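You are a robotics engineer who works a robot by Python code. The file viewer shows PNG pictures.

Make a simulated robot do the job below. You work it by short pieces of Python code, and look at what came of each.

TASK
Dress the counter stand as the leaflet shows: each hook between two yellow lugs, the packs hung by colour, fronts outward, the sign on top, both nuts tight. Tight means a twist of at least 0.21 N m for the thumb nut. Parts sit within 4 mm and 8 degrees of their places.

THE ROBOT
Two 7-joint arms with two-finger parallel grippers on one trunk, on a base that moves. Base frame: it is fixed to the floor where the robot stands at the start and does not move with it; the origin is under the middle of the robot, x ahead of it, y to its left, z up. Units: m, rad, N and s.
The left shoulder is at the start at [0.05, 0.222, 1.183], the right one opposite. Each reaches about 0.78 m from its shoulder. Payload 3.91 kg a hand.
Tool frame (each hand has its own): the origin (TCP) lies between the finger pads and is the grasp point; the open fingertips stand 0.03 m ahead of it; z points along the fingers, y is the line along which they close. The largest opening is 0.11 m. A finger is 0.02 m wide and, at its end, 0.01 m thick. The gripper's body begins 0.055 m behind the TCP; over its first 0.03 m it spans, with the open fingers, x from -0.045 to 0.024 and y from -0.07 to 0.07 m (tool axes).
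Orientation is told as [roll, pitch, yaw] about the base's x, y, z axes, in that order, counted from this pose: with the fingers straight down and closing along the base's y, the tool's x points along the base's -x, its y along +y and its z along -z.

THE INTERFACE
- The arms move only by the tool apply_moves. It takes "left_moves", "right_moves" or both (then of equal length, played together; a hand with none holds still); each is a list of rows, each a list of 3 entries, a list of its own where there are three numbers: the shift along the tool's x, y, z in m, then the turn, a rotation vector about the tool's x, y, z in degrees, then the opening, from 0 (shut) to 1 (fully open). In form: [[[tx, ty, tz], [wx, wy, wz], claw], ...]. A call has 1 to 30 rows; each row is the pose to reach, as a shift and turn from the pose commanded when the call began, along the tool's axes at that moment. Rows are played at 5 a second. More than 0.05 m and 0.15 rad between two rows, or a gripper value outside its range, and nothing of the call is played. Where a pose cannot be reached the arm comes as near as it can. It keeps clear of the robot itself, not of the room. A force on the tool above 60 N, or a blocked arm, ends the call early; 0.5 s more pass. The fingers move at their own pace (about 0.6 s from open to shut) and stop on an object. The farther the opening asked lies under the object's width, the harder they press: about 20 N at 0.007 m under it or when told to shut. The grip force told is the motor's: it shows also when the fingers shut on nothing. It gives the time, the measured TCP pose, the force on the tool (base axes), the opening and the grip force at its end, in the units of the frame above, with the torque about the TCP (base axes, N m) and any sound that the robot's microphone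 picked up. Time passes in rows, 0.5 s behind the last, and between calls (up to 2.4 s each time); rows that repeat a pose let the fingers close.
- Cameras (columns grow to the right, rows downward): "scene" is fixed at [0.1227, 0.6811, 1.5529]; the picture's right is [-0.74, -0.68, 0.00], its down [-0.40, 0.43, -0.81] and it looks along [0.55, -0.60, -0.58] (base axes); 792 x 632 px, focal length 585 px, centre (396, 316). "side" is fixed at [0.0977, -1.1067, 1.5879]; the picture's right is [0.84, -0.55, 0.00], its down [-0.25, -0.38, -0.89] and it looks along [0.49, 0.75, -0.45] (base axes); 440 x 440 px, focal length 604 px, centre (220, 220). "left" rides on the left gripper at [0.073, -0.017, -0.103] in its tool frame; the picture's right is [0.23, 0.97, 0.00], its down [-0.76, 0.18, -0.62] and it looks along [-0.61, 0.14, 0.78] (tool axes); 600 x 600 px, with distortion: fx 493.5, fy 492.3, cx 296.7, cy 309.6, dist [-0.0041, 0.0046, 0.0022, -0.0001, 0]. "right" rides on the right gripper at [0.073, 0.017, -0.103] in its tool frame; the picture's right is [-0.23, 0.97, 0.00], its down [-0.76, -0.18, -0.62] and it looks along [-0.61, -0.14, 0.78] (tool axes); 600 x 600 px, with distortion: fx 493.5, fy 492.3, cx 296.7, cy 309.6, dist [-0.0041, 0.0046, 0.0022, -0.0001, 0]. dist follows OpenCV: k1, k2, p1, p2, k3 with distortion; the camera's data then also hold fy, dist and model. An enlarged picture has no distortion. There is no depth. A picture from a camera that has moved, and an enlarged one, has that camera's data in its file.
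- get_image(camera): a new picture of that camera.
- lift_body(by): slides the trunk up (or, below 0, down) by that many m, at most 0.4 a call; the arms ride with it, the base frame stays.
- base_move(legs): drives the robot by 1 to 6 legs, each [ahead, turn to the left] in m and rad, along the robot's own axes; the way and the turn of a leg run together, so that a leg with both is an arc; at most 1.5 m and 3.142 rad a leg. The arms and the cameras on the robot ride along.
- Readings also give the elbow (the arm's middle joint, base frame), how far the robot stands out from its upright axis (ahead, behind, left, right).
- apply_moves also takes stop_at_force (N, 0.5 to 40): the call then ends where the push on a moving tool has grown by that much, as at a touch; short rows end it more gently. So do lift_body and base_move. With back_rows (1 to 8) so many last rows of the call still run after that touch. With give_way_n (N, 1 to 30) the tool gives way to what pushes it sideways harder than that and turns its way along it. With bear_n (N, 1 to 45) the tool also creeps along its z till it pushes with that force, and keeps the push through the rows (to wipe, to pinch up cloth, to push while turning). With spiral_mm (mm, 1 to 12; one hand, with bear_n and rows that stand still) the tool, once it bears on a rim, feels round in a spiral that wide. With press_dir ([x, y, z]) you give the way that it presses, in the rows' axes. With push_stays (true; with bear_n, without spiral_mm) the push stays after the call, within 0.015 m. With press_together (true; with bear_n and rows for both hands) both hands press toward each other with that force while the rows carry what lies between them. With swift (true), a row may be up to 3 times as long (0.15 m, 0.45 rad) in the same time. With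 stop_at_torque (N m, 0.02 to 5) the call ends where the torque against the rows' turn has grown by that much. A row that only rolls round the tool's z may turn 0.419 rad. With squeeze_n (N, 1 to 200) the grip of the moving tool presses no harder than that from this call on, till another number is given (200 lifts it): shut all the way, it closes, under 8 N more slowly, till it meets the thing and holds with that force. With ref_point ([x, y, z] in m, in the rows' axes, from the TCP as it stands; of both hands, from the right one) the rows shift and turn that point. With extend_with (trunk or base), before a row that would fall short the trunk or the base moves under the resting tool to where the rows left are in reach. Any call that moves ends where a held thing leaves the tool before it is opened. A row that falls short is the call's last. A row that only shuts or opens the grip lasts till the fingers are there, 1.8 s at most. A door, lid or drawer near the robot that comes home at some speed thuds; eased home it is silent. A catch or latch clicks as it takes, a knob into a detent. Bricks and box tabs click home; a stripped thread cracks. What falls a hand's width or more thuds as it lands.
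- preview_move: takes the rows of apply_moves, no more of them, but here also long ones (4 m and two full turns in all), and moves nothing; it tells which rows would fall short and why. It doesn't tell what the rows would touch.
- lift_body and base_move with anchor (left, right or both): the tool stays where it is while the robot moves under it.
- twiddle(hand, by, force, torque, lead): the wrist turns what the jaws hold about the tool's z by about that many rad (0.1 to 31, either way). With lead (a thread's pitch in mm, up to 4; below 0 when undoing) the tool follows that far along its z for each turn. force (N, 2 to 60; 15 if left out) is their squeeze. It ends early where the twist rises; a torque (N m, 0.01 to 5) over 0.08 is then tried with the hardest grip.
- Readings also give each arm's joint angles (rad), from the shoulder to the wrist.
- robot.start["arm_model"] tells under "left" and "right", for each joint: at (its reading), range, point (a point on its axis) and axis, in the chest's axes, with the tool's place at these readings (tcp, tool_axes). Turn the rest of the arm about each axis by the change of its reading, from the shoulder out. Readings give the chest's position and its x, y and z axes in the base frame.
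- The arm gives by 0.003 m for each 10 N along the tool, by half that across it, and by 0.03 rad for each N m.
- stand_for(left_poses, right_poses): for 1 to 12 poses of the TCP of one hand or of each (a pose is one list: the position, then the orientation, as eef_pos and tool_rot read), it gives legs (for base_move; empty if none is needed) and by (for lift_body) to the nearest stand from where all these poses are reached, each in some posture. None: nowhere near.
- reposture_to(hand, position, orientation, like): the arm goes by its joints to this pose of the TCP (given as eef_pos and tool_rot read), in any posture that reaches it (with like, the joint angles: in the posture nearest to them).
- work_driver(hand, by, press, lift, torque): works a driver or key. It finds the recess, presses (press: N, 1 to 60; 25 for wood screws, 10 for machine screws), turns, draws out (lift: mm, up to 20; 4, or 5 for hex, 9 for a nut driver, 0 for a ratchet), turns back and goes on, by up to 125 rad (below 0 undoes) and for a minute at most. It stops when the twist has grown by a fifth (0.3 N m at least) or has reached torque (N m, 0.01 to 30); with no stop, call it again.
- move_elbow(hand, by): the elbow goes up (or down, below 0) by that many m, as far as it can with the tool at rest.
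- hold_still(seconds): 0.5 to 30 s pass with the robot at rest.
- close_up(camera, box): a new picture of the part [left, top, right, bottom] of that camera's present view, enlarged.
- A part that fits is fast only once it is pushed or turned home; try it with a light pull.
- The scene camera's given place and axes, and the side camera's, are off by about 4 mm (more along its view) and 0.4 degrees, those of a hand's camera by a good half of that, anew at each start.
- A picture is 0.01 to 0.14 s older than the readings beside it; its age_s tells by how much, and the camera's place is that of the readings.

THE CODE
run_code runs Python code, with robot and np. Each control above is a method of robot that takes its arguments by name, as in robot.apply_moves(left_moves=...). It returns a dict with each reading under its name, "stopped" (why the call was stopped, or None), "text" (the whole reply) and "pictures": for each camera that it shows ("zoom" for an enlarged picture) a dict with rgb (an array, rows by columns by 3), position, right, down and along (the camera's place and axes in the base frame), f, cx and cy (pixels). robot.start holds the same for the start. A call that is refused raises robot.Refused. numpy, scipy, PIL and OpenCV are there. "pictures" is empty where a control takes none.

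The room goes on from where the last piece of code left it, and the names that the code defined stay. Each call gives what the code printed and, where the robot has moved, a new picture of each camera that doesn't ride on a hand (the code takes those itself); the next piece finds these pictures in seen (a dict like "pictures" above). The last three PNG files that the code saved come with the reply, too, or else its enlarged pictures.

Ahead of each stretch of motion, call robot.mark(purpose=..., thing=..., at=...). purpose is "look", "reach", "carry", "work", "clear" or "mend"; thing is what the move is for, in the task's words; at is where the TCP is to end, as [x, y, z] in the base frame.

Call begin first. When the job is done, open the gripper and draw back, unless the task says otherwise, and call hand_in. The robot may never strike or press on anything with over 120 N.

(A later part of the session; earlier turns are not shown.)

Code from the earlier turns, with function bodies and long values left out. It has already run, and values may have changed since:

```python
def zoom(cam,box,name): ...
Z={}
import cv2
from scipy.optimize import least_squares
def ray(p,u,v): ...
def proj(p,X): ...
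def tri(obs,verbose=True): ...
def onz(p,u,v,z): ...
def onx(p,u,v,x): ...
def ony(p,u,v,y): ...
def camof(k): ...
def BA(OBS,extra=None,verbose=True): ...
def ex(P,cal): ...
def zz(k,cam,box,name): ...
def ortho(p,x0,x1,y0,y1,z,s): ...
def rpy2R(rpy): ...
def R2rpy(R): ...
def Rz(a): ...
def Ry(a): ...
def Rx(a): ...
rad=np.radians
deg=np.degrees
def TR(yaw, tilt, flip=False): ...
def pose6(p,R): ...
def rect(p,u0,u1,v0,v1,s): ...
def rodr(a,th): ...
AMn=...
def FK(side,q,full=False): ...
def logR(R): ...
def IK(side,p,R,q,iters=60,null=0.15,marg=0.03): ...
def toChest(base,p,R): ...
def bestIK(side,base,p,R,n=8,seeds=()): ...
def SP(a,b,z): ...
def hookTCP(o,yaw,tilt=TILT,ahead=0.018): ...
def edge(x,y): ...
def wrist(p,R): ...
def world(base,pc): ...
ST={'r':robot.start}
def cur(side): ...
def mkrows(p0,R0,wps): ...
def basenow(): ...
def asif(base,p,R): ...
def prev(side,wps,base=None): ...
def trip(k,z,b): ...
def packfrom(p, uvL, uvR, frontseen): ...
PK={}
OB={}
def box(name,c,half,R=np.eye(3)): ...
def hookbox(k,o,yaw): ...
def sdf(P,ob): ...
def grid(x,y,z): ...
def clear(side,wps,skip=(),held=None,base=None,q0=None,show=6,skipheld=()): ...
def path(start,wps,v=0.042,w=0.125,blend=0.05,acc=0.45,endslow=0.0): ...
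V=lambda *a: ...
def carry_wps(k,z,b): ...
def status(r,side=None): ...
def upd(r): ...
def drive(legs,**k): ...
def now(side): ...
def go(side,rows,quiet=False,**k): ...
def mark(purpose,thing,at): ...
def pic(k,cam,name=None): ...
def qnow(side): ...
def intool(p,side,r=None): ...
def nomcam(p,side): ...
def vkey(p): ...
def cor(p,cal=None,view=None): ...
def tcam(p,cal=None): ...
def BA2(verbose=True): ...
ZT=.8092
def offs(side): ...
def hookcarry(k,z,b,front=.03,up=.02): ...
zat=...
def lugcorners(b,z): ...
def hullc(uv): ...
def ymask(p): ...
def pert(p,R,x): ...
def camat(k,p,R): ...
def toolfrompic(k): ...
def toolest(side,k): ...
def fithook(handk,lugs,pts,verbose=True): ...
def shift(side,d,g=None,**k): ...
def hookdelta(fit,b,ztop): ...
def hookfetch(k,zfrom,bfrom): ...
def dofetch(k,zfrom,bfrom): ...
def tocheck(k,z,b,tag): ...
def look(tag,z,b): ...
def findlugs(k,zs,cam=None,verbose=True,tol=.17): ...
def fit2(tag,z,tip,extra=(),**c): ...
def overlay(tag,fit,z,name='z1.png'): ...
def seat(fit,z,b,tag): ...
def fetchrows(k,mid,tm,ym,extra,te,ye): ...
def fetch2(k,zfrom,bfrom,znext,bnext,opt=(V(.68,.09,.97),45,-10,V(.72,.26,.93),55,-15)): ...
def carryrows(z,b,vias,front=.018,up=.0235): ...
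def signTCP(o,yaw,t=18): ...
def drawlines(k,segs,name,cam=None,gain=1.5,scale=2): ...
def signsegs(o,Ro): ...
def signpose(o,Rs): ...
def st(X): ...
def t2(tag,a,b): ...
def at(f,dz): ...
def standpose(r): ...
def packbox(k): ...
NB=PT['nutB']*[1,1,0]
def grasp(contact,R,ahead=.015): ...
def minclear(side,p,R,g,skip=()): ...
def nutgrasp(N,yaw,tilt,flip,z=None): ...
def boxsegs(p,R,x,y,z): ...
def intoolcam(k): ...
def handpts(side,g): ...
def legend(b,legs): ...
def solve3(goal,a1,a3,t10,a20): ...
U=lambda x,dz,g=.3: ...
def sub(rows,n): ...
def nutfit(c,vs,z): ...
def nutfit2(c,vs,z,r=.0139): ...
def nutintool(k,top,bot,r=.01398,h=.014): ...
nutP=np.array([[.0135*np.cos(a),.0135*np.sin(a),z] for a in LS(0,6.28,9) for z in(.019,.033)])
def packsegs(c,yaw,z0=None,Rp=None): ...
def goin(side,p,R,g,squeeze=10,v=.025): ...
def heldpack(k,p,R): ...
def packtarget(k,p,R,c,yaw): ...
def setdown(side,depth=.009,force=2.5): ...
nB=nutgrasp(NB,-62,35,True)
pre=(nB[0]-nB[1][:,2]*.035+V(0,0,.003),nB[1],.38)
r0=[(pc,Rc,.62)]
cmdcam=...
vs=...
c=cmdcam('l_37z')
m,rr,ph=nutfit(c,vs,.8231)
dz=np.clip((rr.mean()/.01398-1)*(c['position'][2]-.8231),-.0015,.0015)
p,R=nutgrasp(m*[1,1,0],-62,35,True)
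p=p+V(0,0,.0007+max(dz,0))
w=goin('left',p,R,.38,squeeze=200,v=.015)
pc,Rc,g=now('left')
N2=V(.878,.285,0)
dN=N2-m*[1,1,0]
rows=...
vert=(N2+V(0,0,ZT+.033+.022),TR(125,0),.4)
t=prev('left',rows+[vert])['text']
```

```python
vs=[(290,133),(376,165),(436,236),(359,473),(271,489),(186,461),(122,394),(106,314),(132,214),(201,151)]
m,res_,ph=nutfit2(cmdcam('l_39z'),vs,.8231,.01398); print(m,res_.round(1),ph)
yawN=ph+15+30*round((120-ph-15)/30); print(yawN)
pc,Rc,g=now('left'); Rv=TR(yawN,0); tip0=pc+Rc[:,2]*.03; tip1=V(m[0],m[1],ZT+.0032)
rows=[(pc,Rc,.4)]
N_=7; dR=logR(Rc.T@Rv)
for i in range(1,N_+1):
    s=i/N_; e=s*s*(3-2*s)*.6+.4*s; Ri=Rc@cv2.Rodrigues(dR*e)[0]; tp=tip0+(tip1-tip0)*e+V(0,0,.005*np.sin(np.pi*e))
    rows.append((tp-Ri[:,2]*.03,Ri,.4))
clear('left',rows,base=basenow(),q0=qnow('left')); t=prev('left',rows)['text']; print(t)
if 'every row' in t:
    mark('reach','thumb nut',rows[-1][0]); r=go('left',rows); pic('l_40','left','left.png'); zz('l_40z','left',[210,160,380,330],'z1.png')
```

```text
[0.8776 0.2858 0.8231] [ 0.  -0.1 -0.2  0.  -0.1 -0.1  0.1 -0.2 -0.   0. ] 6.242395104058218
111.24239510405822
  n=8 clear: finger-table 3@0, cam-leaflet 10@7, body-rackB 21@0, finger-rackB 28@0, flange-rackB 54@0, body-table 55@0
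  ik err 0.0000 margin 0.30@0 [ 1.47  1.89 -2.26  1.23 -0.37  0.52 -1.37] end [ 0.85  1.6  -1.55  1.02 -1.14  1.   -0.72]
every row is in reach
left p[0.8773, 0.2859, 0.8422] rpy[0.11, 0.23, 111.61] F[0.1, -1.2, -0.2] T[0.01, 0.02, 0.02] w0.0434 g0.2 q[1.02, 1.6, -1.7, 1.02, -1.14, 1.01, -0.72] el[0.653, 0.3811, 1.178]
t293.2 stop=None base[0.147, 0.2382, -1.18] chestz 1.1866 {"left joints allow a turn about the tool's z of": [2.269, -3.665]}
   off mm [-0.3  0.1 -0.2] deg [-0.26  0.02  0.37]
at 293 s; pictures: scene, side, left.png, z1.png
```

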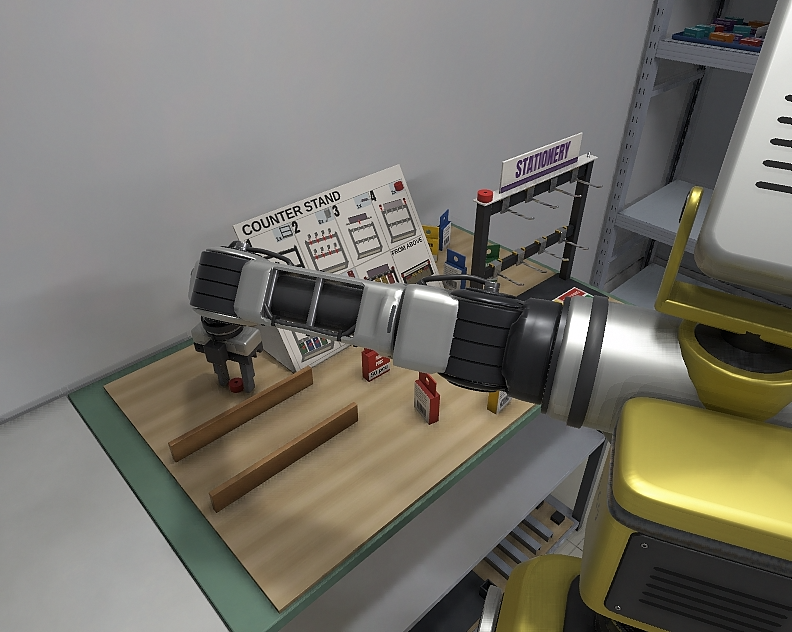

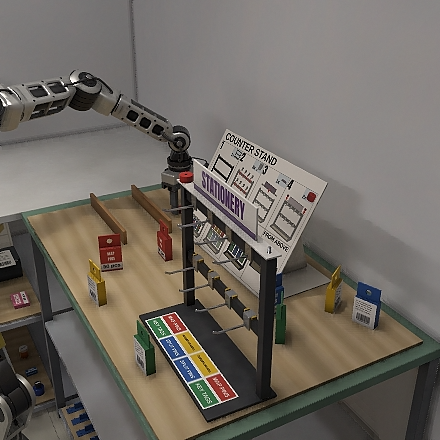

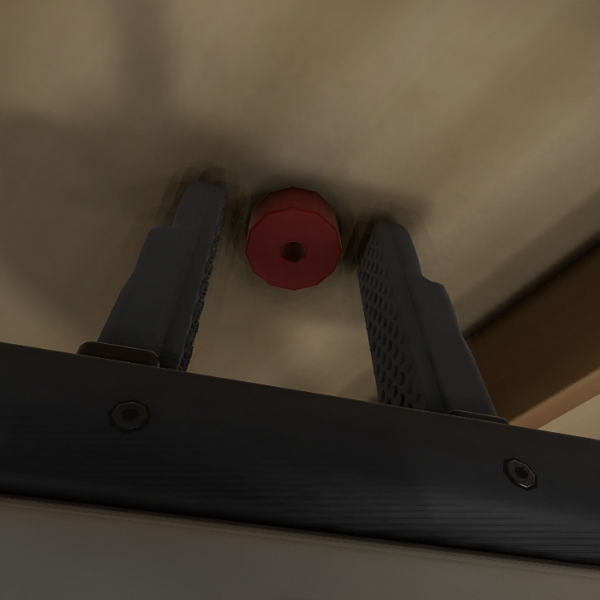

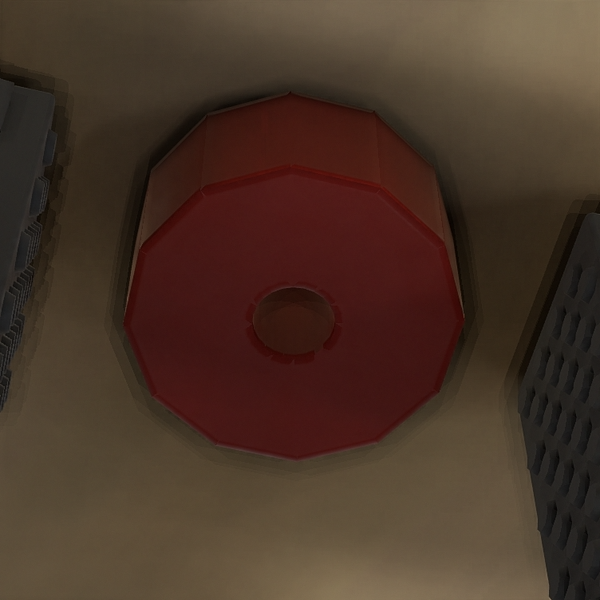

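```python
pc,Rc,g=now('left'); r=go('left',[(pc,Rc,0)]); zz('l_41z','left',[220,130,390,300],'z1.png')
PCORN=np.vstack([grid([-.01,.01],[-.026,.026],[0,.061]),grid([0],[-.026,.026],[.0933])])
def fitpack(k,obs,cams=None):
    def res(x):
        W_=V(x[0],x[1],ZT)+PCORN@Rz(x[2]).T; out=[]
        for kk,pts in obs.items():
            c=(cams or {}).get(kk) or cor(Z[kk]); uv=proj(c,W_); sc=np.linalg.norm(W_[0]-c['position'])/c['f']*1000
            for q in pts: d=uv-q; out+=list(d[np.linalg.norm(d,axis=1).argmin()]*sc)
        return np.array(out)
    s=least_squares(res,[PK[k]['c'][0],PK[k]['c'][1],rad(PK[k]['yaw'])],x_scale=[.001,.001,.02],loss='soft_l1')
    print(k,s.x[:2].round(4),round(deg(s.x[2]),1),'res mm',s.fun.round(1)); PK[k].update(c=V(s.x[0],s.x[1],0),yaw=deg(s.x[2])); packbox(k)
PK['B2'].update(c=V(.935,-.398,0),yaw=-160); PK['Y2'].update(c=V(.92,-.316,0),yaw=-62)
fitpack('Y2',{'l_11p':[(114,327),(161,320),(105,450),(152,446),(186,512),(121,517),(158,575)],'d_pk':[(227,128),(255,94),(202,249),(232,257)],'s_pk':[(183,185)]})
fitpack('B2',{'d_pk':[(316,149),(395,174),(368,311),(296,286)],'s_pk':[(192,127),(238,82),(203,321),(252,152)]})
fitpack('B1',{'s_pk':[(232,309),(336,353),(304,566),(213,389),(313,435)],'l_11p':[(375,429),(449,335),(415,246),(474,254),(350,345)]})
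fitpack('G2',{'l_1lug':[(444,372),(324,352)],'l_11p':[(254,319),(145,221),(283,225),(129,151)],'s_1':[(260,384)]})
c=cor(Z['l_12']); print('right edge',[onz(c,u,v,.803).round(3) for u,v in[(100,0),(120,90),(139,187)]],'back',[onz(c,u,v,.803).round(3) for u,v in[(200,198),(380,233)]])
c=cor(Z['l_1']); print([onz(c,u,v,.803).round(3) for u,v in[(135,101),(190,205),(295,388)]], 'board',[onz(c,u,v,ZT).round(3) for u,v in[(157,101),(315,392)]])
c=cor(Z['l_34']); print('back left',[onz(c,u,v,.803).round(3) for u,v in[(420,0),(598,36)]])
```

```text
left p[0.8772, 0.2861, 0.8423] rpy[-0.11, -0.06, 111.27] F[0.0, 1.0, 0.1] T[-0.01, 0.04, 0.01] w0.0264 g20.3 q[1.02, 1.61, -1.7, 1.03, -1.16, 1.01, -0.72] el[0.6484, 0.3826, 1.1807]
t293.7 stop=None base[0.147, 0.2383, -1.18] chestz 1.1866 {'left_mean force': [0.09, -0.13, 0.03], 'right_mean force': [-0.13, -0.16, 0.29], "left joints allow a turn about the tool's z of": [2.269, -3.665]}
   off mm [-0.4  0.3 -0.1] deg [ 0.09 -0.09  0.03]
Y2 [ 0.9194 -0.3134] -61.3 res mm [-0.3  0.1 -0.5 -0.3 -0.9  0.5 -0.3 -0.6 -0.9 -0.2  0.2  0.5 -0.5  2.3  0.3  1.2 -1.2 -1.5 -1.1 -0.7 -1.4 -0.4 -0.6  0.5]
B2 [ 0.9356 -0.397 ] -162.9 res mm [ 0.5 -0.4 -0.4  2.9  0.4  0.2 -1.6 -4.5  0.2  0.2 -1.  -0.9  0.3  0.   0.4 -0.8]
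B1 [ 0.7898 -0.2561] 88.4 res mm [-0.4  0.3 -0.5  1.1 -0.5  0.7 -0.9  0.3 -0.   0.9 -0.1  0.  -0.8 -0.8 -0.7 -1.6  0.6 -0.3 -1.4  0. ]
G2 [ 0.7546 -0.3331] -39.3 res mm [ 0.8 -0.4  1.1 -1.1 -1.   0.   0.1  0.3 -0.3 -1.5 -1.5 -0.2 -0.5 -0. ]
right edge [array([ 0.753, -0.511,  0.803]), array([ 0.85 , -0.517,  0.803]), array([ 1.017, -0.532,  0.803])] back [array([ 1.021, -0.451,  0.803]), array([ 1.04 , -0.203,  0.803])]
[array([ 0.405, -0.482,  0.803]), array([ 0.528, -0.496,  0.803]), array([ 0.862, -0.524,  0.803])] board [array([ 0.414, -0.459,  0.809]), array([ 0.878, -0.497,  0.809])]
back left [array([1.092, 0.36 , 0.803]), array([1.082, 0.263, 0.803])]
at 294 s; pictures: scene, side, z1.png
```

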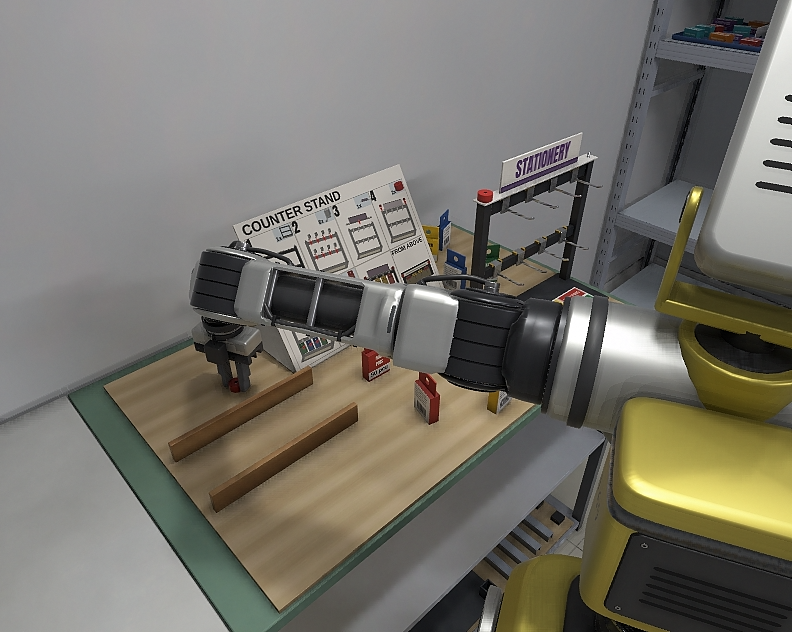

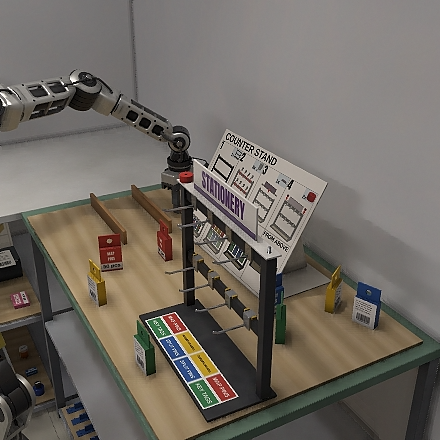

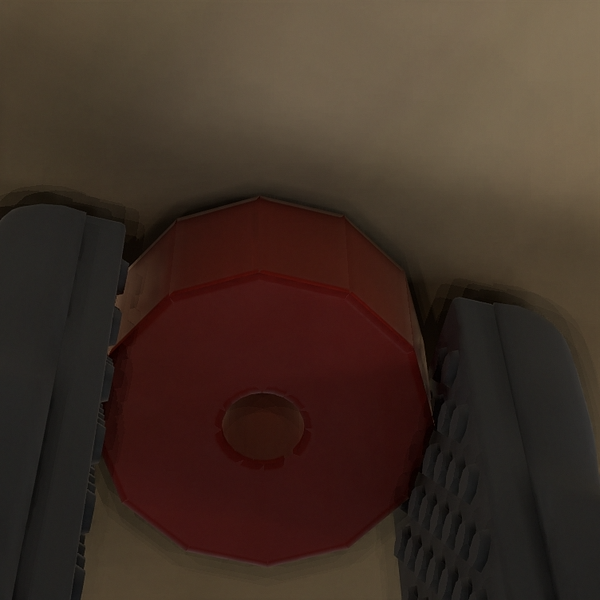

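```python
import inspect
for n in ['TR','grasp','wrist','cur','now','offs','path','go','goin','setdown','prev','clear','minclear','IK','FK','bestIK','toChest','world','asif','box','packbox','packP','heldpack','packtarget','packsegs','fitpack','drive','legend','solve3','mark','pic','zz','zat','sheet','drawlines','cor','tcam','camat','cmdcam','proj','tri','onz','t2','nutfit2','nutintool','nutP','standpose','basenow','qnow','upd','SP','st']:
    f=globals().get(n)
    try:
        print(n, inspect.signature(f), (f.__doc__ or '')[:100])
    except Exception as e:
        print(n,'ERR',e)
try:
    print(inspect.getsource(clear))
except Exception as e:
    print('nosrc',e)
print(OB.keys())
print(now('left'),now('right'))
print(basenow())
print(ST['r']['text'])
```

```text
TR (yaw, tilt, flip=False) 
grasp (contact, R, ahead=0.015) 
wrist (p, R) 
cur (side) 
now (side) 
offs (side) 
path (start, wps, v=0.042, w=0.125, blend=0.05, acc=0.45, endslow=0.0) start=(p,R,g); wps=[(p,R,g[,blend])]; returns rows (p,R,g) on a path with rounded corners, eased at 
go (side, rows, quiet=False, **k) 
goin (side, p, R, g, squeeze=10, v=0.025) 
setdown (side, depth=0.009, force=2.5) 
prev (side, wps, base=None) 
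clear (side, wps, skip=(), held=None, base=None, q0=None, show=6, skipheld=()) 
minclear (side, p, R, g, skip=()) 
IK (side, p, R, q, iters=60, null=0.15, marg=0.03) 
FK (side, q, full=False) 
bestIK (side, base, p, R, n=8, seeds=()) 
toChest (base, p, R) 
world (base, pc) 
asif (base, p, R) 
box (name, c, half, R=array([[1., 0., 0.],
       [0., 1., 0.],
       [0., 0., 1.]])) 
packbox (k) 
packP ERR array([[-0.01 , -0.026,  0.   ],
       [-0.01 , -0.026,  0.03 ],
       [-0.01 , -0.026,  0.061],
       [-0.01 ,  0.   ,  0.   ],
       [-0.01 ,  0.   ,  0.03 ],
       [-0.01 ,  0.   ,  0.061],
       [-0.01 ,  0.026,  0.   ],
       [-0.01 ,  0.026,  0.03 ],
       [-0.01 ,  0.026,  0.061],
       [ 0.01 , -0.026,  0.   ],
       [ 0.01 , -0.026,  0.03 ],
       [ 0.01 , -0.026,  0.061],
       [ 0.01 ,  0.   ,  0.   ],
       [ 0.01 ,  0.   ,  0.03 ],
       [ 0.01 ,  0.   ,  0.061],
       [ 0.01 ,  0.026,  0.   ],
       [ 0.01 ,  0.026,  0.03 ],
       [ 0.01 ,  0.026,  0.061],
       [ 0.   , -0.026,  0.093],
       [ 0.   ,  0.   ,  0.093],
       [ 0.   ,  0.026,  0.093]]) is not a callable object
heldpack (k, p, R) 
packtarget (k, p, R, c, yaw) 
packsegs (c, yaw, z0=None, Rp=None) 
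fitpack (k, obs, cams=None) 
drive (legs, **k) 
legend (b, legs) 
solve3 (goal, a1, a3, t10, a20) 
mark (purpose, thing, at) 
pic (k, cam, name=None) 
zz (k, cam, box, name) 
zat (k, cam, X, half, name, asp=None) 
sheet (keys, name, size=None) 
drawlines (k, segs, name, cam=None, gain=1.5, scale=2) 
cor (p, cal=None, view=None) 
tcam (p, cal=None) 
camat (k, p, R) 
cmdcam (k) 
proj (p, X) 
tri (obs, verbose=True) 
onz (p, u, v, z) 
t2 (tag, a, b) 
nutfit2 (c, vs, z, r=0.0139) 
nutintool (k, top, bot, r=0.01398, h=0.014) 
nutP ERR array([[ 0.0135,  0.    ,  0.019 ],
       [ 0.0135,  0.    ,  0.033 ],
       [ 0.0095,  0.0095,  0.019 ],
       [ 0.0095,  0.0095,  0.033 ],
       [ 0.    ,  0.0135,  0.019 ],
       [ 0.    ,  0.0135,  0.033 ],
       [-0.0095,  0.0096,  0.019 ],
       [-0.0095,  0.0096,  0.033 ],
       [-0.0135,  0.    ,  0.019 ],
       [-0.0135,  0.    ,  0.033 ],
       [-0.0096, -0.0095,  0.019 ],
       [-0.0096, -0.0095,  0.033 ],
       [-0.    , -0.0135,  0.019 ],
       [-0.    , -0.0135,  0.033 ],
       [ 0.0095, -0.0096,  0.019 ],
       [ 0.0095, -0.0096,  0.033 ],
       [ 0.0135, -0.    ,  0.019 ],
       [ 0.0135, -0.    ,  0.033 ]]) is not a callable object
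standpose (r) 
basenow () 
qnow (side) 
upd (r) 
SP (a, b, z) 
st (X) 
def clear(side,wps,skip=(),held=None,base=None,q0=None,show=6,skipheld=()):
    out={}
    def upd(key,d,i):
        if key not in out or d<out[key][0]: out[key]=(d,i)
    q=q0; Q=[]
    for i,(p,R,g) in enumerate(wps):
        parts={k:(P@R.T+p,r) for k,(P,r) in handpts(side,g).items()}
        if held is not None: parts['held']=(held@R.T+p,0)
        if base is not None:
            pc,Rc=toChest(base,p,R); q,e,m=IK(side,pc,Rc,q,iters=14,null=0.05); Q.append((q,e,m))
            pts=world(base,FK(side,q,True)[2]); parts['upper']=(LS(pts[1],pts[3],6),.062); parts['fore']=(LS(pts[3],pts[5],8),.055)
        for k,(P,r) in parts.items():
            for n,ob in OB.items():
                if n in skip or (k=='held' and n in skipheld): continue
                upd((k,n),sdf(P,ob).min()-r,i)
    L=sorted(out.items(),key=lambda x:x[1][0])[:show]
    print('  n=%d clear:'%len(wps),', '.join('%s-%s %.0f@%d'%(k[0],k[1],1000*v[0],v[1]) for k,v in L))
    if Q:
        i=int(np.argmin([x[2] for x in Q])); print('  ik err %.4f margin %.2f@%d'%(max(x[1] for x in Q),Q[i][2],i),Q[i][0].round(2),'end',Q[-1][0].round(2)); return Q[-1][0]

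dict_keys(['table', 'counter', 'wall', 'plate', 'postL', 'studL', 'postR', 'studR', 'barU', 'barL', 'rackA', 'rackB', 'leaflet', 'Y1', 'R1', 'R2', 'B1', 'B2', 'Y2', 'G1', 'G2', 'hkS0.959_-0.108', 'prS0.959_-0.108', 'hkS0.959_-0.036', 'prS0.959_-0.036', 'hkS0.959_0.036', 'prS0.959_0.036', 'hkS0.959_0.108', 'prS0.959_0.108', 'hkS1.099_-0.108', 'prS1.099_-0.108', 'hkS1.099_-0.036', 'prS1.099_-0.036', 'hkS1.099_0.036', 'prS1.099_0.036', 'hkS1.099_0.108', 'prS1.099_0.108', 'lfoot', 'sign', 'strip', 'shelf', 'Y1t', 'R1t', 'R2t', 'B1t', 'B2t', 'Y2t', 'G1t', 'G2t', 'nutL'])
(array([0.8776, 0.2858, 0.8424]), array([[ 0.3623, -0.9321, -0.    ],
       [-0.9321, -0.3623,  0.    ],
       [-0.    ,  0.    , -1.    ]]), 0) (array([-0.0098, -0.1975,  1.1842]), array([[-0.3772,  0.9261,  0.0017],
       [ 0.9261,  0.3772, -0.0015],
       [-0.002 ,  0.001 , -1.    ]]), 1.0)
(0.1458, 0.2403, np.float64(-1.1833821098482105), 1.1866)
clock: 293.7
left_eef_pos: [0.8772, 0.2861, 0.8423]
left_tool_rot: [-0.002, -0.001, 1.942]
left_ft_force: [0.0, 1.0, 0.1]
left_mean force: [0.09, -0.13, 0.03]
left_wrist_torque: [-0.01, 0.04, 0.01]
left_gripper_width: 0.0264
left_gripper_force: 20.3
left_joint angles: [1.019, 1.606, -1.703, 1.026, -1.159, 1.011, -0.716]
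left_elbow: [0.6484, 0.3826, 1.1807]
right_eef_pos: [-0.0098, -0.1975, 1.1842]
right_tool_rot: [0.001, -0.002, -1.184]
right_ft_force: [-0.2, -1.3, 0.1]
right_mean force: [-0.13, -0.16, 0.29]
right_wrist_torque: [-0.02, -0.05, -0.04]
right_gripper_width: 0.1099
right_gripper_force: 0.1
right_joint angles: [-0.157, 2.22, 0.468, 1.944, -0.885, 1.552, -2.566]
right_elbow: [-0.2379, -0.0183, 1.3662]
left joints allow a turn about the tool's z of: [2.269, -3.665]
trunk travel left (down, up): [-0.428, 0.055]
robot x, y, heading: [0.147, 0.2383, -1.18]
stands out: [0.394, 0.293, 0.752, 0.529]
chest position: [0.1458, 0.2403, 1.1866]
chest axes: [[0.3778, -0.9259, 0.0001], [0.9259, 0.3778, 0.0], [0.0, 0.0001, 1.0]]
at 294 s; pictures: none, as the robot has not moved
```

```python
from PIL import Image
for c in ['scene','side','left']:
    r=robot.get_image(camera=c); p=r['pictures'][c]
    Image.fromarray(p['rgb']).resize((p['rgb'].shape[1]*3//2,p['rgb'].shape[0]*3//2)).save(c+'_now.png')
for k,v in OB.items(): print(k,[np.round(x,3).tolist() if np.ndim(x)<2 else round(float(np.degrees(np.arctan2(x[1,0],x[0,0]))),1) for x in v])
print(PK)
```

```text
table [[0.745, 0.0, 0.698], [0.305, 0.52, 0.111], -4.7]
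counter [[0.4, 0.87, 0.4], [0.7, 0.3, 0.4], -4.7]
wall [[1.155, 0.0, 1.0], [0.1, 2.0, 1.0], -4.7]
plate [[0.59, -0.294, 0.814], [0.07, 0.172, 0.004], -6.7]
postL [[0.653, -0.14, 0.96], [0.01, 0.01, 0.149], -6.6]
studL [[0.653, -0.14, 1.115], [0.003, 0.003, 0.008], -6.7]
postR [[0.616, -0.458, 0.96], [0.01, 0.01, 0.149], -6.6]
studR [[0.616, -0.458, 1.115], [0.003, 0.003, 0.008], -6.7]
barU [[0.635, -0.299, 1.088], [0.005, 0.15, 0.014], -6.7]
barL [[0.635, -0.299, 0.949], [0.005, 0.15, 0.014], -6.7]
rackA [[0.666, 0.329, 0.831], [0.005, 0.137, 0.02], -4.7]
rackB [[0.795, 0.319, 0.831], [0.005, 0.137, 0.02], -4.7]
leaflet [[0.882, -0.024, 0.942], [0.211, 0.151, 0.002], -93.1]
Y1 [[0.493, -0.007, 0.84], [0.01, 0.026, 0.03], -178.4]
R1 [[0.574, 0.1, 0.84], [0.01, 0.026, 0.03], 70.0]
R2 [[0.715, 0.085, 0.84], [0.01, 0.026, 0.03], -6.6]
B1 [[0.79, -0.256, 0.84], [0.01, 0.026, 0.03], 88.4]
B2 [[0.936, -0.397, 0.84], [0.01, 0.026, 0.03], -162.9]
Y2 [[0.919, -0.313, 0.84], [0.01, 0.026, 0.03], -61.3]
G1 [[0.48, -0.266, 0.84], [0.01, 0.026, 0.03], 176.9]
G2 [[0.755, -0.333, 0.84], [0.01, 0.026, 0.03], -39.3]
hkS0.959_-0.108 [[0.623, -0.407, 0.947], [0.008, 0.01, 0.015], -6.6]
prS0.959_-0.108 [[0.582, -0.402, 0.944], [0.032, 0.002, 0.005], -6.6]
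hkS0.959_-0.036 [[0.631, -0.335, 0.947], [0.008, 0.01, 0.015], -6.6]
prS0.959_-0.036 [[0.59, -0.33, 0.944], [0.032, 0.002, 0.005], -6.6]
hkS0.959_0.036 [[0.639, -0.264, 0.947], [0.008, 0.01, 0.015], -6.6]
prS0.959_0.036 [[0.598, -0.259, 0.944], [0.032, 0.002, 0.005], -6.6]
hkS0.959_0.108 [[0.647, -0.192, 0.947], [0.008, 0.01, 0.015], -6.6]
prS0.959_0.108 [[0.607, -0.187, 0.944], [0.032, 0.002, 0.005], -6.6]
hkS1.099_-0.108 [[0.623, -0.407, 1.087], [0.008, 0.01, 0.015], -6.6]
prS1.099_-0.108 [[0.582, -0.402, 1.084], [0.032, 0.002, 0.005], -6.6]
hkS1.099_-0.036 [[0.631, -0.335, 1.087], [0.008, 0.01, 0.015], -6.6]
prS1.099_-0.036 [[0.59, -0.33, 1.084], [0.032, 0.002, 0.005], -6.6]
hkS1.099_0.036 [[0.639, -0.264, 1.087], [0.008, 0.01, 0.015], -6.6]
prS1.099_0.036 [[0.598, -0.259, 1.084], [0.032, 0.002, 0.005], -6.6]
hkS1.099_0.108 [[0.647, -0.192, 1.087], [0.008, 0.01, 0.015], -6.6]
prS1.099_0.108 [[0.607, -0.187, 1.084], [0.032, 0.002, 0.005], -6.6]
lfoot [[0.91, -0.022, 0.811], [0.09, 0.21, 0.002], -3.4]
sign [[0.635, -0.299, 1.141], [0.002, 0.12, 0.03], -6.6]
strip [[0.635, -0.299, 1.11], [0.014, 0.175, 0.001], -6.6]
shelf [[0.3, -1.62, 1.0], [0.7, 0.2, 1.0], -4.7]
Y1t [[0.493, -0.007, 0.886], [0.002, 0.026, 0.016], -178.4]
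R1t [[0.574, 0.1, 0.886], [0.002, 0.026, 0.016], 70.0]
R2t [[0.715, 0.085, 0.886], [0.002, 0.026, 0.016], -6.6]
B1t [[0.79, -0.256, 0.886], [0.002, 0.026, 0.016], 88.4]
B2t [[0.936, -0.397, 0.886], [0.002, 0.026, 0.016], -162.9]
Y2t [[0.919, -0.313, 0.886], [0.002, 0.026, 0.016], -61.3]
G1t [[0.48, -0.266, 0.886], [0.002, 0.026, 0.016], 176.9]
G2t [[0.755, -0.333, 0.886], [0.002, 0.026, 0.016], -39.3]
nutL [[0.653, -0.14, 1.119], [0.014, 0.014, 0.007], -6.6]
{'Y1': {'c': array([ 0.4929, -0.0067,  0.    ]), 'yaw': np.float64(-178.44922647240338), 'w': np.float64(0.052055054310576325)}, 'R1': {'c': array([0.574, 0.1  , 0.   ]), 'yaw': 70, 'w': np.float64(0.051278130547647564)}, 'R2': {'c': array([0.715, 0.085, 0.   ]), 'yaw': -6.6, 'w': np.float64(0.05143423720576011)}, 'B1': {'c': array([ 0.7898, -0.2561,  0.    ]), 'yaw': np.float64(88.35318597512345), 'w': np.float64(0.051152799106066904)}, 'B2': {'c': array([ 0.9356, -0.397 ,  0.    ]), 'yaw': np.float64(-162.94413159608246), 'w': np.float64(0.058333500297307335)}, 'Y2': {'c': array([ 0.9194, -0.3134,  0.    ]), 'yaw': np.float64(-61.283736210179555), 'w': np.float64(0.05143569009835385)}, 'G1': {'c': array([ 0.4797, -0.2665,  0.    ]), 'yaw': np.float64(176.86241346851074), 'w': np.float64(0.051423632528487626)}, 'G2': {'c': array([ 0.7546, -0.3331,  0.    ]), 'yaw': np.float64(-39.309182584261194), 'w': np.float64(0.05204543593026656)}}
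at 294 s; pictures: scene_now.png, side_now.png, left_now.png
```

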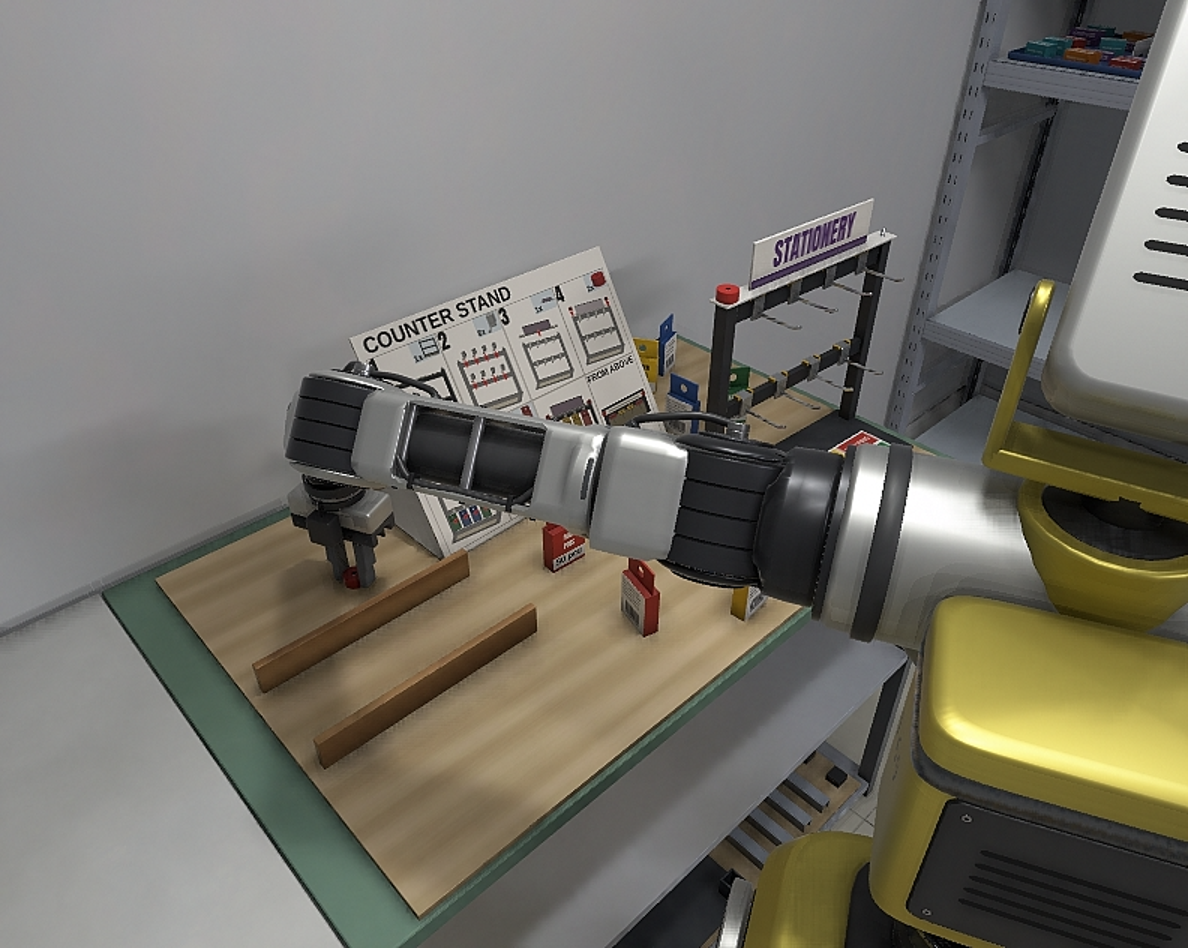

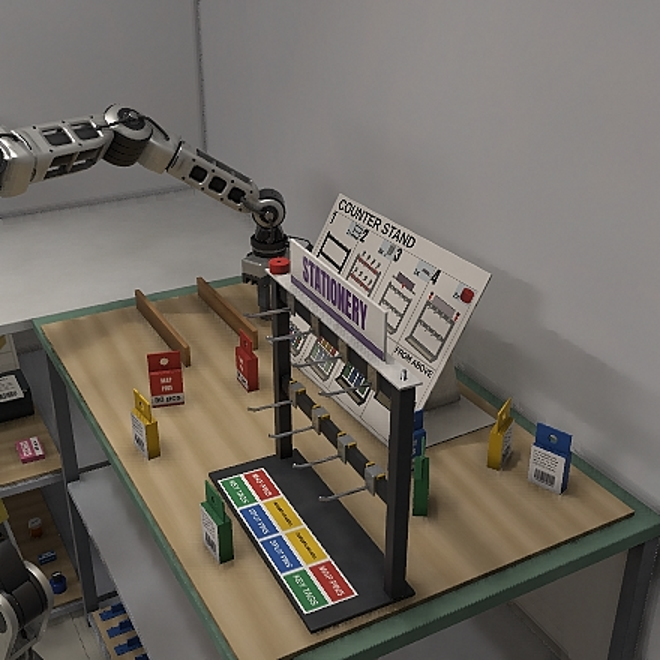

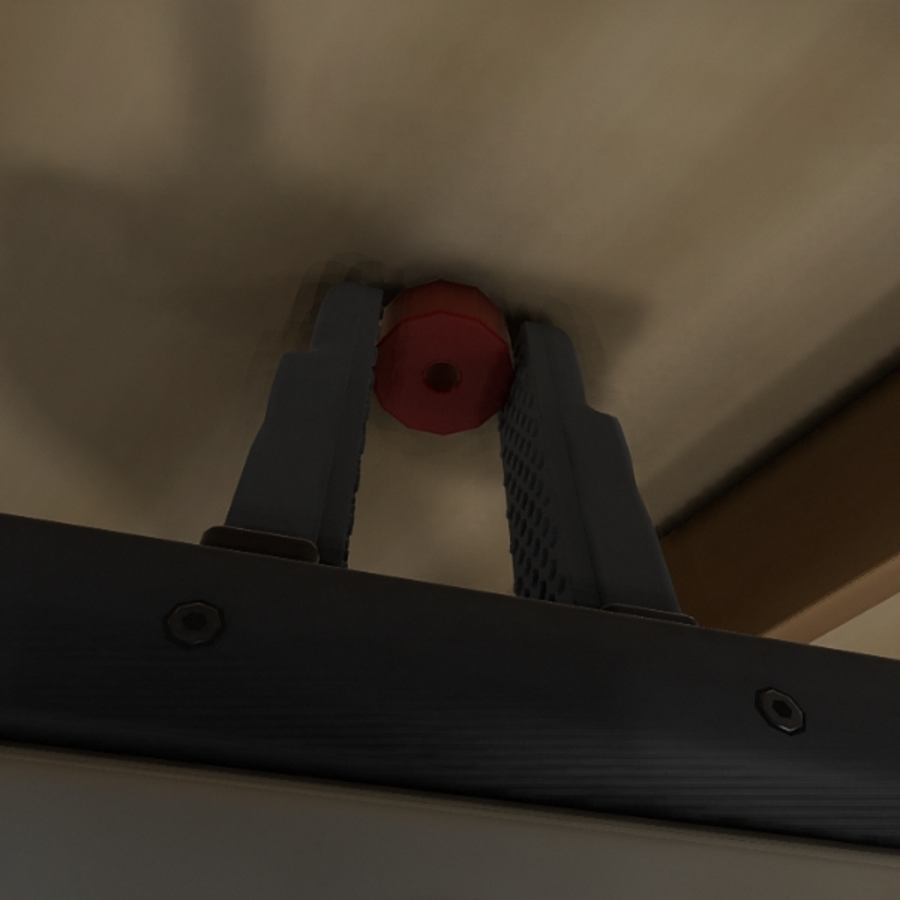

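```python
b0=basenow(); p,R,g=now('left')
stud=SP(0,-.16,1.1229)
def rframe(base,p,R):
    pc,Rc=toChest(base,p,R); return pc,Rc
for N in [(0.085,-0.20,rad(-94),1.187),(0.085,-0.28,rad(-94),1.187),(0.08,-0.36,rad(-94),1.187)]:
  for yaw in [40,60,85]:
    ph=stud*[1,1,0]+V(0,0,1.235); Rh=TR(yaw,0)
    pa,Ra=asif(N,ph,Rh)
    rows=path((p,R,0),[(p+V(-.004,.008,.09),R,0,.04),(pa,Ra,0)])
    print('N',N[:2],'yaw',yaw,'hover here',pa.round(3))
    q=clear('left',rows[3:],held=nutP,base=b0,q0=qnow('left'),show=3)
    t=prev('left',rows[:30])['text']; print('  ',t[:200].replace('\n',' | '))
    rows2=path((ph,Rh,0),[(stud*[1,1,0]+V(0,0,1.144),Rh,0)])
    q2=clear('left',rows2,held=nutP,base=N,q0=q,show=3,skip=('studR','strip','postR'))
    print('   elbow',world(N,FK('left',q2,True)[2])[3].round(3))
```

```text
N (0.085, -0.2) yaw 40 hover here [0.737 0.243 1.235]
  n=10 clear: cam-leaflet 36@0, held-rackB 88@0, finger-rackB 89@0
  ik err 0.0000 margin 0.06@7 [ 0.88  2.04 -0.52  1.62 -1.24  1.95 -0.92] end [ 0.7   2.16 -0.4   1.59 -1.09  1.91 -1.01]
   every row is in reach
  n=5 clear: held-barU 8@4, finger-barU 11@4, finger-sign 22@3
  ik err 0.0000 margin 0.15@0 [ 0.69  2.19 -0.45  1.61 -1.07  1.86 -1.03] end [ 0.76  2.22 -0.74  1.8  -1.1   1.59 -1.02]
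   elbow [ 0.555 -0.176  1.319]
N (0.085, -0.2) yaw 60 hover here [0.737 0.243 1.235]
  n=10 clear: cam-leaflet 35@0, held-rackB 88@0, finger-rackB 89@0
  ik err 0.0000 margin 0.07@7 [ 0.87  2.04 -0.52  1.62 -1.23  1.94 -0.61] end [ 0.7   2.16 -0.4   1.59 -1.09  1.91 -0.67]
   every row is in reach
  n=5 clear: held-barU 8@4, finger-barU 11@4, finger-sign 26@3
  ik err 0.0000 margin 0.15@0 [ 0.69  2.2  -0.45  1.61 -1.06  1.85 -0.68] end [ 0.76  2.22 -0.74  1.8  -1.1   1.59 -0.68]
   elbow [ 0.555 -0.176  1.32 ]
N (0.085, -0.2) yaw 85 hover here [0.737 0.243 1.235]
  n=10 clear: cam-leaflet 34@0, held-rackB 88@0, finger-rackB 89@0
  ik err 0.0000 margin 0.07@7 [ 0.86  2.05 -0.52  1.62 -1.22  1.93 -0.22] end [ 0.69  2.17 -0.41  1.59 -1.09  1.9  -0.23]
   every row is in reach
  n=5 clear: held-barU 8@4, finger-barU 11@4, held-sign 27@2
  ik err 0.0000 margin 0.16@0 [ 0.68  2.2  -0.45  1.61 -1.06  1.85 -0.25] end [ 0.76  2.22 -0.74  1.8  -1.1   1.59 -0.24]
   elbow [ 0.555 -0.176  1.32 ]
N (0.085, -0.28) yaw 40 hover here [0.701 0.315 1.235]
  n=10 clear: cam-leaflet 43@0, held-rackB 87@0, finger-rackB 89@0
  ik err 0.0000 margin 0.12@8 [ 0.96  2.36 -0.67  1.74 -1.06  1.89 -1.12] end [ 0.93  2.39 -0.65  1.74 -1.02  1.89 -1.15]
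   every row is in reach
  n=5 clear: held-barU 8@4, finger-barU 11@4, finger-sign 22@3
  ik err 0.0000 margin 0.15@0 [ 0.93  2.4  -0.68  1.76 -1.02  1.86 -1.15] end [ 1.04  2.41 -0.95  1.94 -1.12  1.64 -1.13]
   elbow [ 0.526 -0.186  1.304]
N (0.085, -0.28) yaw 60 hover here [0.701 0.315 1.235]
  n=10 clear: cam-leaflet 42@0, held-rackB 87@0, finger-rackB 89@0
  ik err 0.0000 margin 0.13@9 [ 0.92  2.4  -0.65  1.74 -1.02  1.88 -0.81] end [ 0.92  2.4  -0.65  1.74 -1.02  1.88 -0.81]
   every row is in reach
  n=5 clear: held-barU 8@4, finger-barU 11@4, finger-sign 26@3
  ik err 0.0000 margin 0.15@1 [ 0.95  2.41 -0.75  1.81 -1.03  1.79 -0.8 ] end [ 1.03  2.41 -0.95  1.94 -1.12  1.64 -0.78]
   elbow [ 0.526 -0.186  1.305]
N (0.085, -0.28) yaw 85 hover here [0.701 0.315 1.235]
  n=10 clear: cam-leaflet 42@0, held-rackB 87@0, finger-rackB 89@0
  ik err 0.0000 margin 0.14@9 [ 0.91  2.41 -0.66  1.74 -1.01  1.87 -0.38] end [ 0.91  2.41 -0.66  1.74 -1.01  1.87 -0.38]
   every row is in reach
  n=5 clear: held-barU 8@4, finger-barU 11@4, held-sign 27@2
  ik err 0.0000 margin 0.15@1 [ 0.95  2.42 -0.75  1.81 -1.03  1.79 -0.37] end [ 1.03  2.41 -0.95  1.94 -1.11  1.64 -0.35]
   elbow [ 0.525 -0.186  1.306]
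N (0.08, -0.36) yaw 40 hover here [0.67  0.389 1.235]
  n=11 clear: cam-leaflet 44@0, held-rackB 84@0, finger-rackB 85@0
  ik err 0.0035 margin 0.03@9 [ 1.13  2.54 -0.79  1.79 -1.07  1.95 -1.29] end [ 1.13  2.54 -0.77  1.79 -1.06  1.98 -1.3 ]
   every row is in reach
  n=5 clear: held-barU 8@4, finger-barU 11@4, finger-sign 22@3
  ik err 0.0028 margin 0.03@0 [ 1.16  2.54 -0.79  1.81 -1.08  1.97 -1.3 ] end [ 1.35  2.54 -1.05  1.99 -1.23  1.85 -1.26]
   elbow [ 0.497 -0.212  1.247]
N (0.08, -0.36) yaw 60 hover here [0.67  0.389 1.235]
  n=11 clear: cam-leaflet 44@0, held-rackB 83@0, finger-rackB 85@0
  ik err 0.0035 margin 0.03@9 [ 1.12  2.54 -0.79  1.79 -1.07  1.95 -0.95] end [ 1.13  2.54 -0.77  1.79 -1.06  1.98 -0.95]
   every row is in reach
  n=5 clear: held-barU 8@4, finger-barU 11@4, finger-sign 26@3
  ik err 0.0029 margin 0.03@0 [ 1.16  2.54 -0.79  1.81 -1.08  1.97 -0.95] end [ 1.35  2.54 -1.05  1.99 -1.23  1.85 -0.91]
   elbow [ 0.497 -0.212  1.247]
N (0.08, -0.36) yaw 85 hover here [0.67  0.389 1.235]
  n=11 clear: cam-leaflet 43@0, held-rackB 83@0, finger-rackB 85@0
  ik err 0.0034 margin 0.03@8 [ 1.08  2.54 -0.87  1.8  -1.07  1.84 -0.54] end [ 1.13  2.54 -0.77  1.79 -1.06  1.98 -0.52]
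   every row is in reach
  n=5 clear: held-barU 8@4, finger-barU 11@4, held-sign 27@2
  ik err 0.0029 margin 0.03@0 [ 1.16  2.54 -0.79  1.81 -1.08  1.97 -0.51] end [ 1.35  2.54 -1.05  1.99 -1.23  1.85 -0.47]
   elbow [ 0.497 -0.212  1.247]
at 294 s; pictures: scene, side
```

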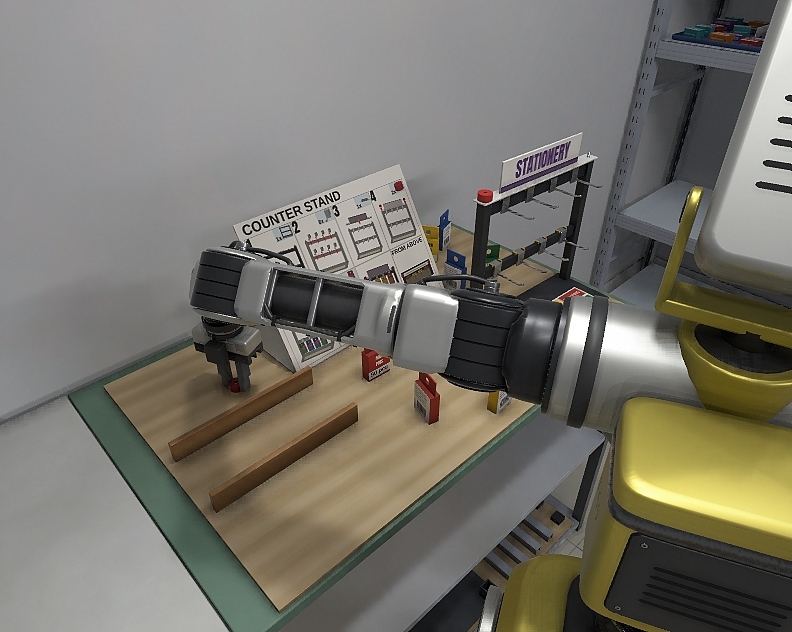

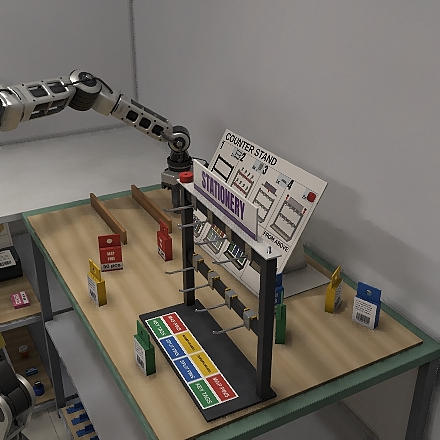

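```python
for N in [(0.10,-0.03,rad(-94),1.187),(0.10,-0.08,rad(-94),1.187),(0.10,-0.13,rad(-94),1.187)]:
  for yaw in [30,60]:
    ph=stud*[1,1,0]+V(0,0,1.225); Rh=TR(yaw,0)
    pa,Ra=asif(N,ph,Rh)
    rows=path((p,R,0),[(p+V(-.012,.004,.09),R,0,.04),(V(.775,.17,1.10),TR((111+yaw+26)/2,0),0,.1),(pa,Ra,0)])
    print('N',N[:2],'yaw',yaw,'hover here',pa.round(3))
    q=clear('left',rows[2:],held=nutP,base=b0,q0=qnow('left'),show=3)
    rows2=path((ph,Rh,0),[(stud*[1,1,0]+V(0,0,1.144),Rh,0)])
    q2=clear('left',rows2,held=nutP,base=N,q0=q,show=4,skip=('studR','strip','postR','barU'))
    print('   elbow',world(N,FK('left',q2,True)[2])[3].round(3))
    pf=world(N,V(.36,.08,0)); pf[2]=1.2
    rows3=path((stud*[1,1,0]+V(0,0,1.144),Rh,.4),[(stud*[1,1,0]+V(0,0,1.225),Rh,.4,.03),(pf,TR(-94,0),.66)])
    q3=clear('left',rows3,base=N,q0=q2,show=4,skip=('studR','strip','postR','barU'))
print(AMn['left']['rng'])
```

```text
N (0.1, -0.03) yaw 30 hover here [0.798 0.084 1.225]
  n=12 clear: cam-leaflet 16@0, finger-rackB 64@0, held-rackB 64@0
  ik err 0.0672 margin 0.03@7 [ 1.23  1.55 -0.75  1.5  -1.62  1.98 -0.7 ] end [ 2.43  1.18 -1.99  1.08 -1.48  1.98 -1.12]
  n=5 clear: upper-sign 21@4, finger-sign 21@2, held-sign 27@1, fore-sign 28@4
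  ik err 0.0137 margin 0.03@0 [ 2.48  1.18 -2.08  1.11 -1.44  1.98 -1.11] end [ 2.29  1.33 -1.97  1.29 -1.5   1.9  -1.04]
   elbow [ 0.597 -0.186  1.239]
  n=21 clear: finger-sign 12@0, upper-sign 24@0, finger-hkS1.099_-0.108 26@0, fore-sign 31@0
  ik err 0.0204 margin 0.03@1 [ 2.33  1.27 -1.93  1.2  -1.5   1.98 -1.07] end [ 2.21  0.51 -1.65  1.79 -0.97  1.68 -1.85]
N (0.1, -0.03) yaw 60 hover here [0.798 0.084 1.225]
  n=12 clear: cam-leaflet 16@0, finger-rackB 64@0, held-rackB 64@0
  ik err 0.0674 margin 0.03@7 [ 1.21  1.56 -0.74  1.5  -1.61  1.98 -0.36] end [ 2.42  1.18 -1.98  1.08 -1.48  1.98 -0.59]
  n=5 clear: upper-sign 21@4, finger-sign 26@2, held-sign 28@1, fore-sign 28@4
  ik err 0.0140 margin 0.03@0 [ 2.47  1.18 -2.08  1.11 -1.44  1.98 -0.59] end [ 2.29  1.33 -1.97  1.29 -1.5   1.9  -0.52]
   elbow [ 0.597 -0.186  1.239]
  n=26 clear: upper-sign 24@0, finger-sign 26@0, fore-sign 31@0, finger-hkS1.099_-0.108 34@0
  ik err 0.0201 margin 0.03@1 [ 2.32  1.27 -1.92  1.2  -1.51  1.98 -0.55] end [ 2.2   0.51 -1.63  1.79 -0.98  1.69 -1.84]
N (0.1, -0.08) yaw 30 hover here [0.776 0.129 1.225]
  n=12 clear: cam-leaflet 16@0, finger-rackB 64@0, held-rackB 64@0
  ik err 0.0998 margin 0.03@7 [ 1.16  1.62 -0.72  1.55 -1.56  1.98 -0.7 ] end [ 2.53  1.34 -1.93  1.3  -1.52  1.98 -1.04]
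  n=5 clear: upper-sign -9@4, fore-sign -2@4, finger-sign 21@2, held-sign 27@1
  ik err 0.0498 margin 0.03@0 [ 2.68  1.34 -2.16  1.33 -1.47  1.98 -1.03] end [ 2.5   1.5  -2.06  1.5  -1.54  1.98 -0.99]
   elbow [ 0.611 -0.197  1.212]
  n=21 clear: upper-sign -5@0, fore-sign 2@0, finger-sign 12@0, finger-hkS1.099_-0.108 26@0
  ik err 0.0470 margin 0.03@0 [ 2.48  1.48 -2.02  1.47 -1.54  1.98 -0.99] end [ 2.22  0.51 -1.65  1.79 -0.97  1.68 -1.85]
N (0.1, -0.08) yaw 60 hover here [0.776 0.129 1.225]
  n=11 clear: cam-leaflet 17@0, held-rackB 65@0, finger-rackB 66@0
  ik err 0.0987 margin 0.03@7 [ 1.24  1.56 -0.7   1.52 -1.6   1.98 -0.37] end [ 2.46  1.34 -1.84  1.3  -1.54  1.98 -0.51]
  n=5 clear: upper-sign -9@4, fore-sign -2@4, finger-sign 26@2, held-sign 28@1
  ik err 0.0548 margin 0.03@0 [ 2.64  1.34 -2.09  1.33 -1.49  1.98 -0.51] end [ 2.48  1.5  -2.05  1.5  -1.54  1.98 -0.47]
   elbow [ 0.611 -0.197  1.212]
  n=26 clear: upper-sign -5@0, fore-sign 2@0, finger-sign 26@0, finger-hkS1.099_-0.108 34@0
  ik err 0.0477 margin 0.03@0 [ 2.46  1.48 -2.    1.48 -1.54  1.98 -0.47] end [ 2.2   0.51 -1.63  1.79 -0.98  1.69 -1.84]
N (0.1, -0.13) yaw 30 hover here [0.754 0.174 1.225]
  n=11 clear: cam-leaflet 19@0, held-rackB 67@0, finger-rackB 67@0
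  ik err 0.1552 margin 0.03@7 [ 1.1   1.64 -0.58  1.58 -1.53  1.98 -0.76] end [ 2.09  1.46 -1.25  1.45 -1.62  1.98 -0.99]
  n=5 clear: upper-sign -30@3, fore-sign -23@3, finger-sign 21@2, upper-nutL 26@4
  ik err 0.1348 margin 0.03@0 [ 2.26  1.48 -1.47  1.48 -1.58  1.98 -0.98] end [ 1.9   1.66 -1.37  1.66 -1.55  1.98 -0.97]
   elbow [ 0.616 -0.209  1.189]
  n=21 clear: upper-sign -28@0, fore-sign -21@0, finger-sign 12@0, finger-hkS1.099_-0.108 26@0
  ik err 0.1440 margin 0.03@0 [ 1.81  1.64 -1.25  1.64 -1.54  1.98 -0.97] end [ 2.22  0.51 -1.66  1.79 -0.97  1.67 -1.85]
N (0.1, -0.13) yaw 60 hover here [0.754 0.174 1.225]
  n=11 clear: cam-leaflet 17@0, held-rackB 65@0, finger-rackB 65@0
  ik err 0.1556 margin 0.03@7 [ 1.1   1.67 -0.63  1.59 -1.51  1.98 -0.36] end [ 2.06  1.45 -1.22  1.45 -1.62  1.98 -0.47]
  n=5 clear: upper-sign -30@3, fore-sign -23@3, finger-sign 26@2, upper-nutL 26@4
  ik err 0.1359 margin 0.03@0 [ 2.23  1.48 -1.44  1.48 -1.59  1.98 -0.46] end [ 1.88  1.66 -1.35  1.66 -1.55  1.98 -0.44]
   elbow [ 0.616 -0.209  1.189]
  n=26 clear: upper-sign -27@0, fore-sign -20@0, finger-sign 26@0, upper-nutL 32@0
  ik err 0.1447 margin 0.03@0 [ 1.79  1.64 -1.23  1.64 -1.54  1.98 -0.44] end [ 2.2   0.51 -1.64  1.79 -0.98  1.69 -1.84]
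[[-1.1519  2.9671]
 [-0.4014  2.5656]
 [-2.5656  2.5656]
 [ 0.0349  2.5133]
 [-2.8623  2.8623]
 [-2.0071  2.0071]
 [-3.002   3.002 ]]
at 294 s; pictures: none, as the robot has not moved
```

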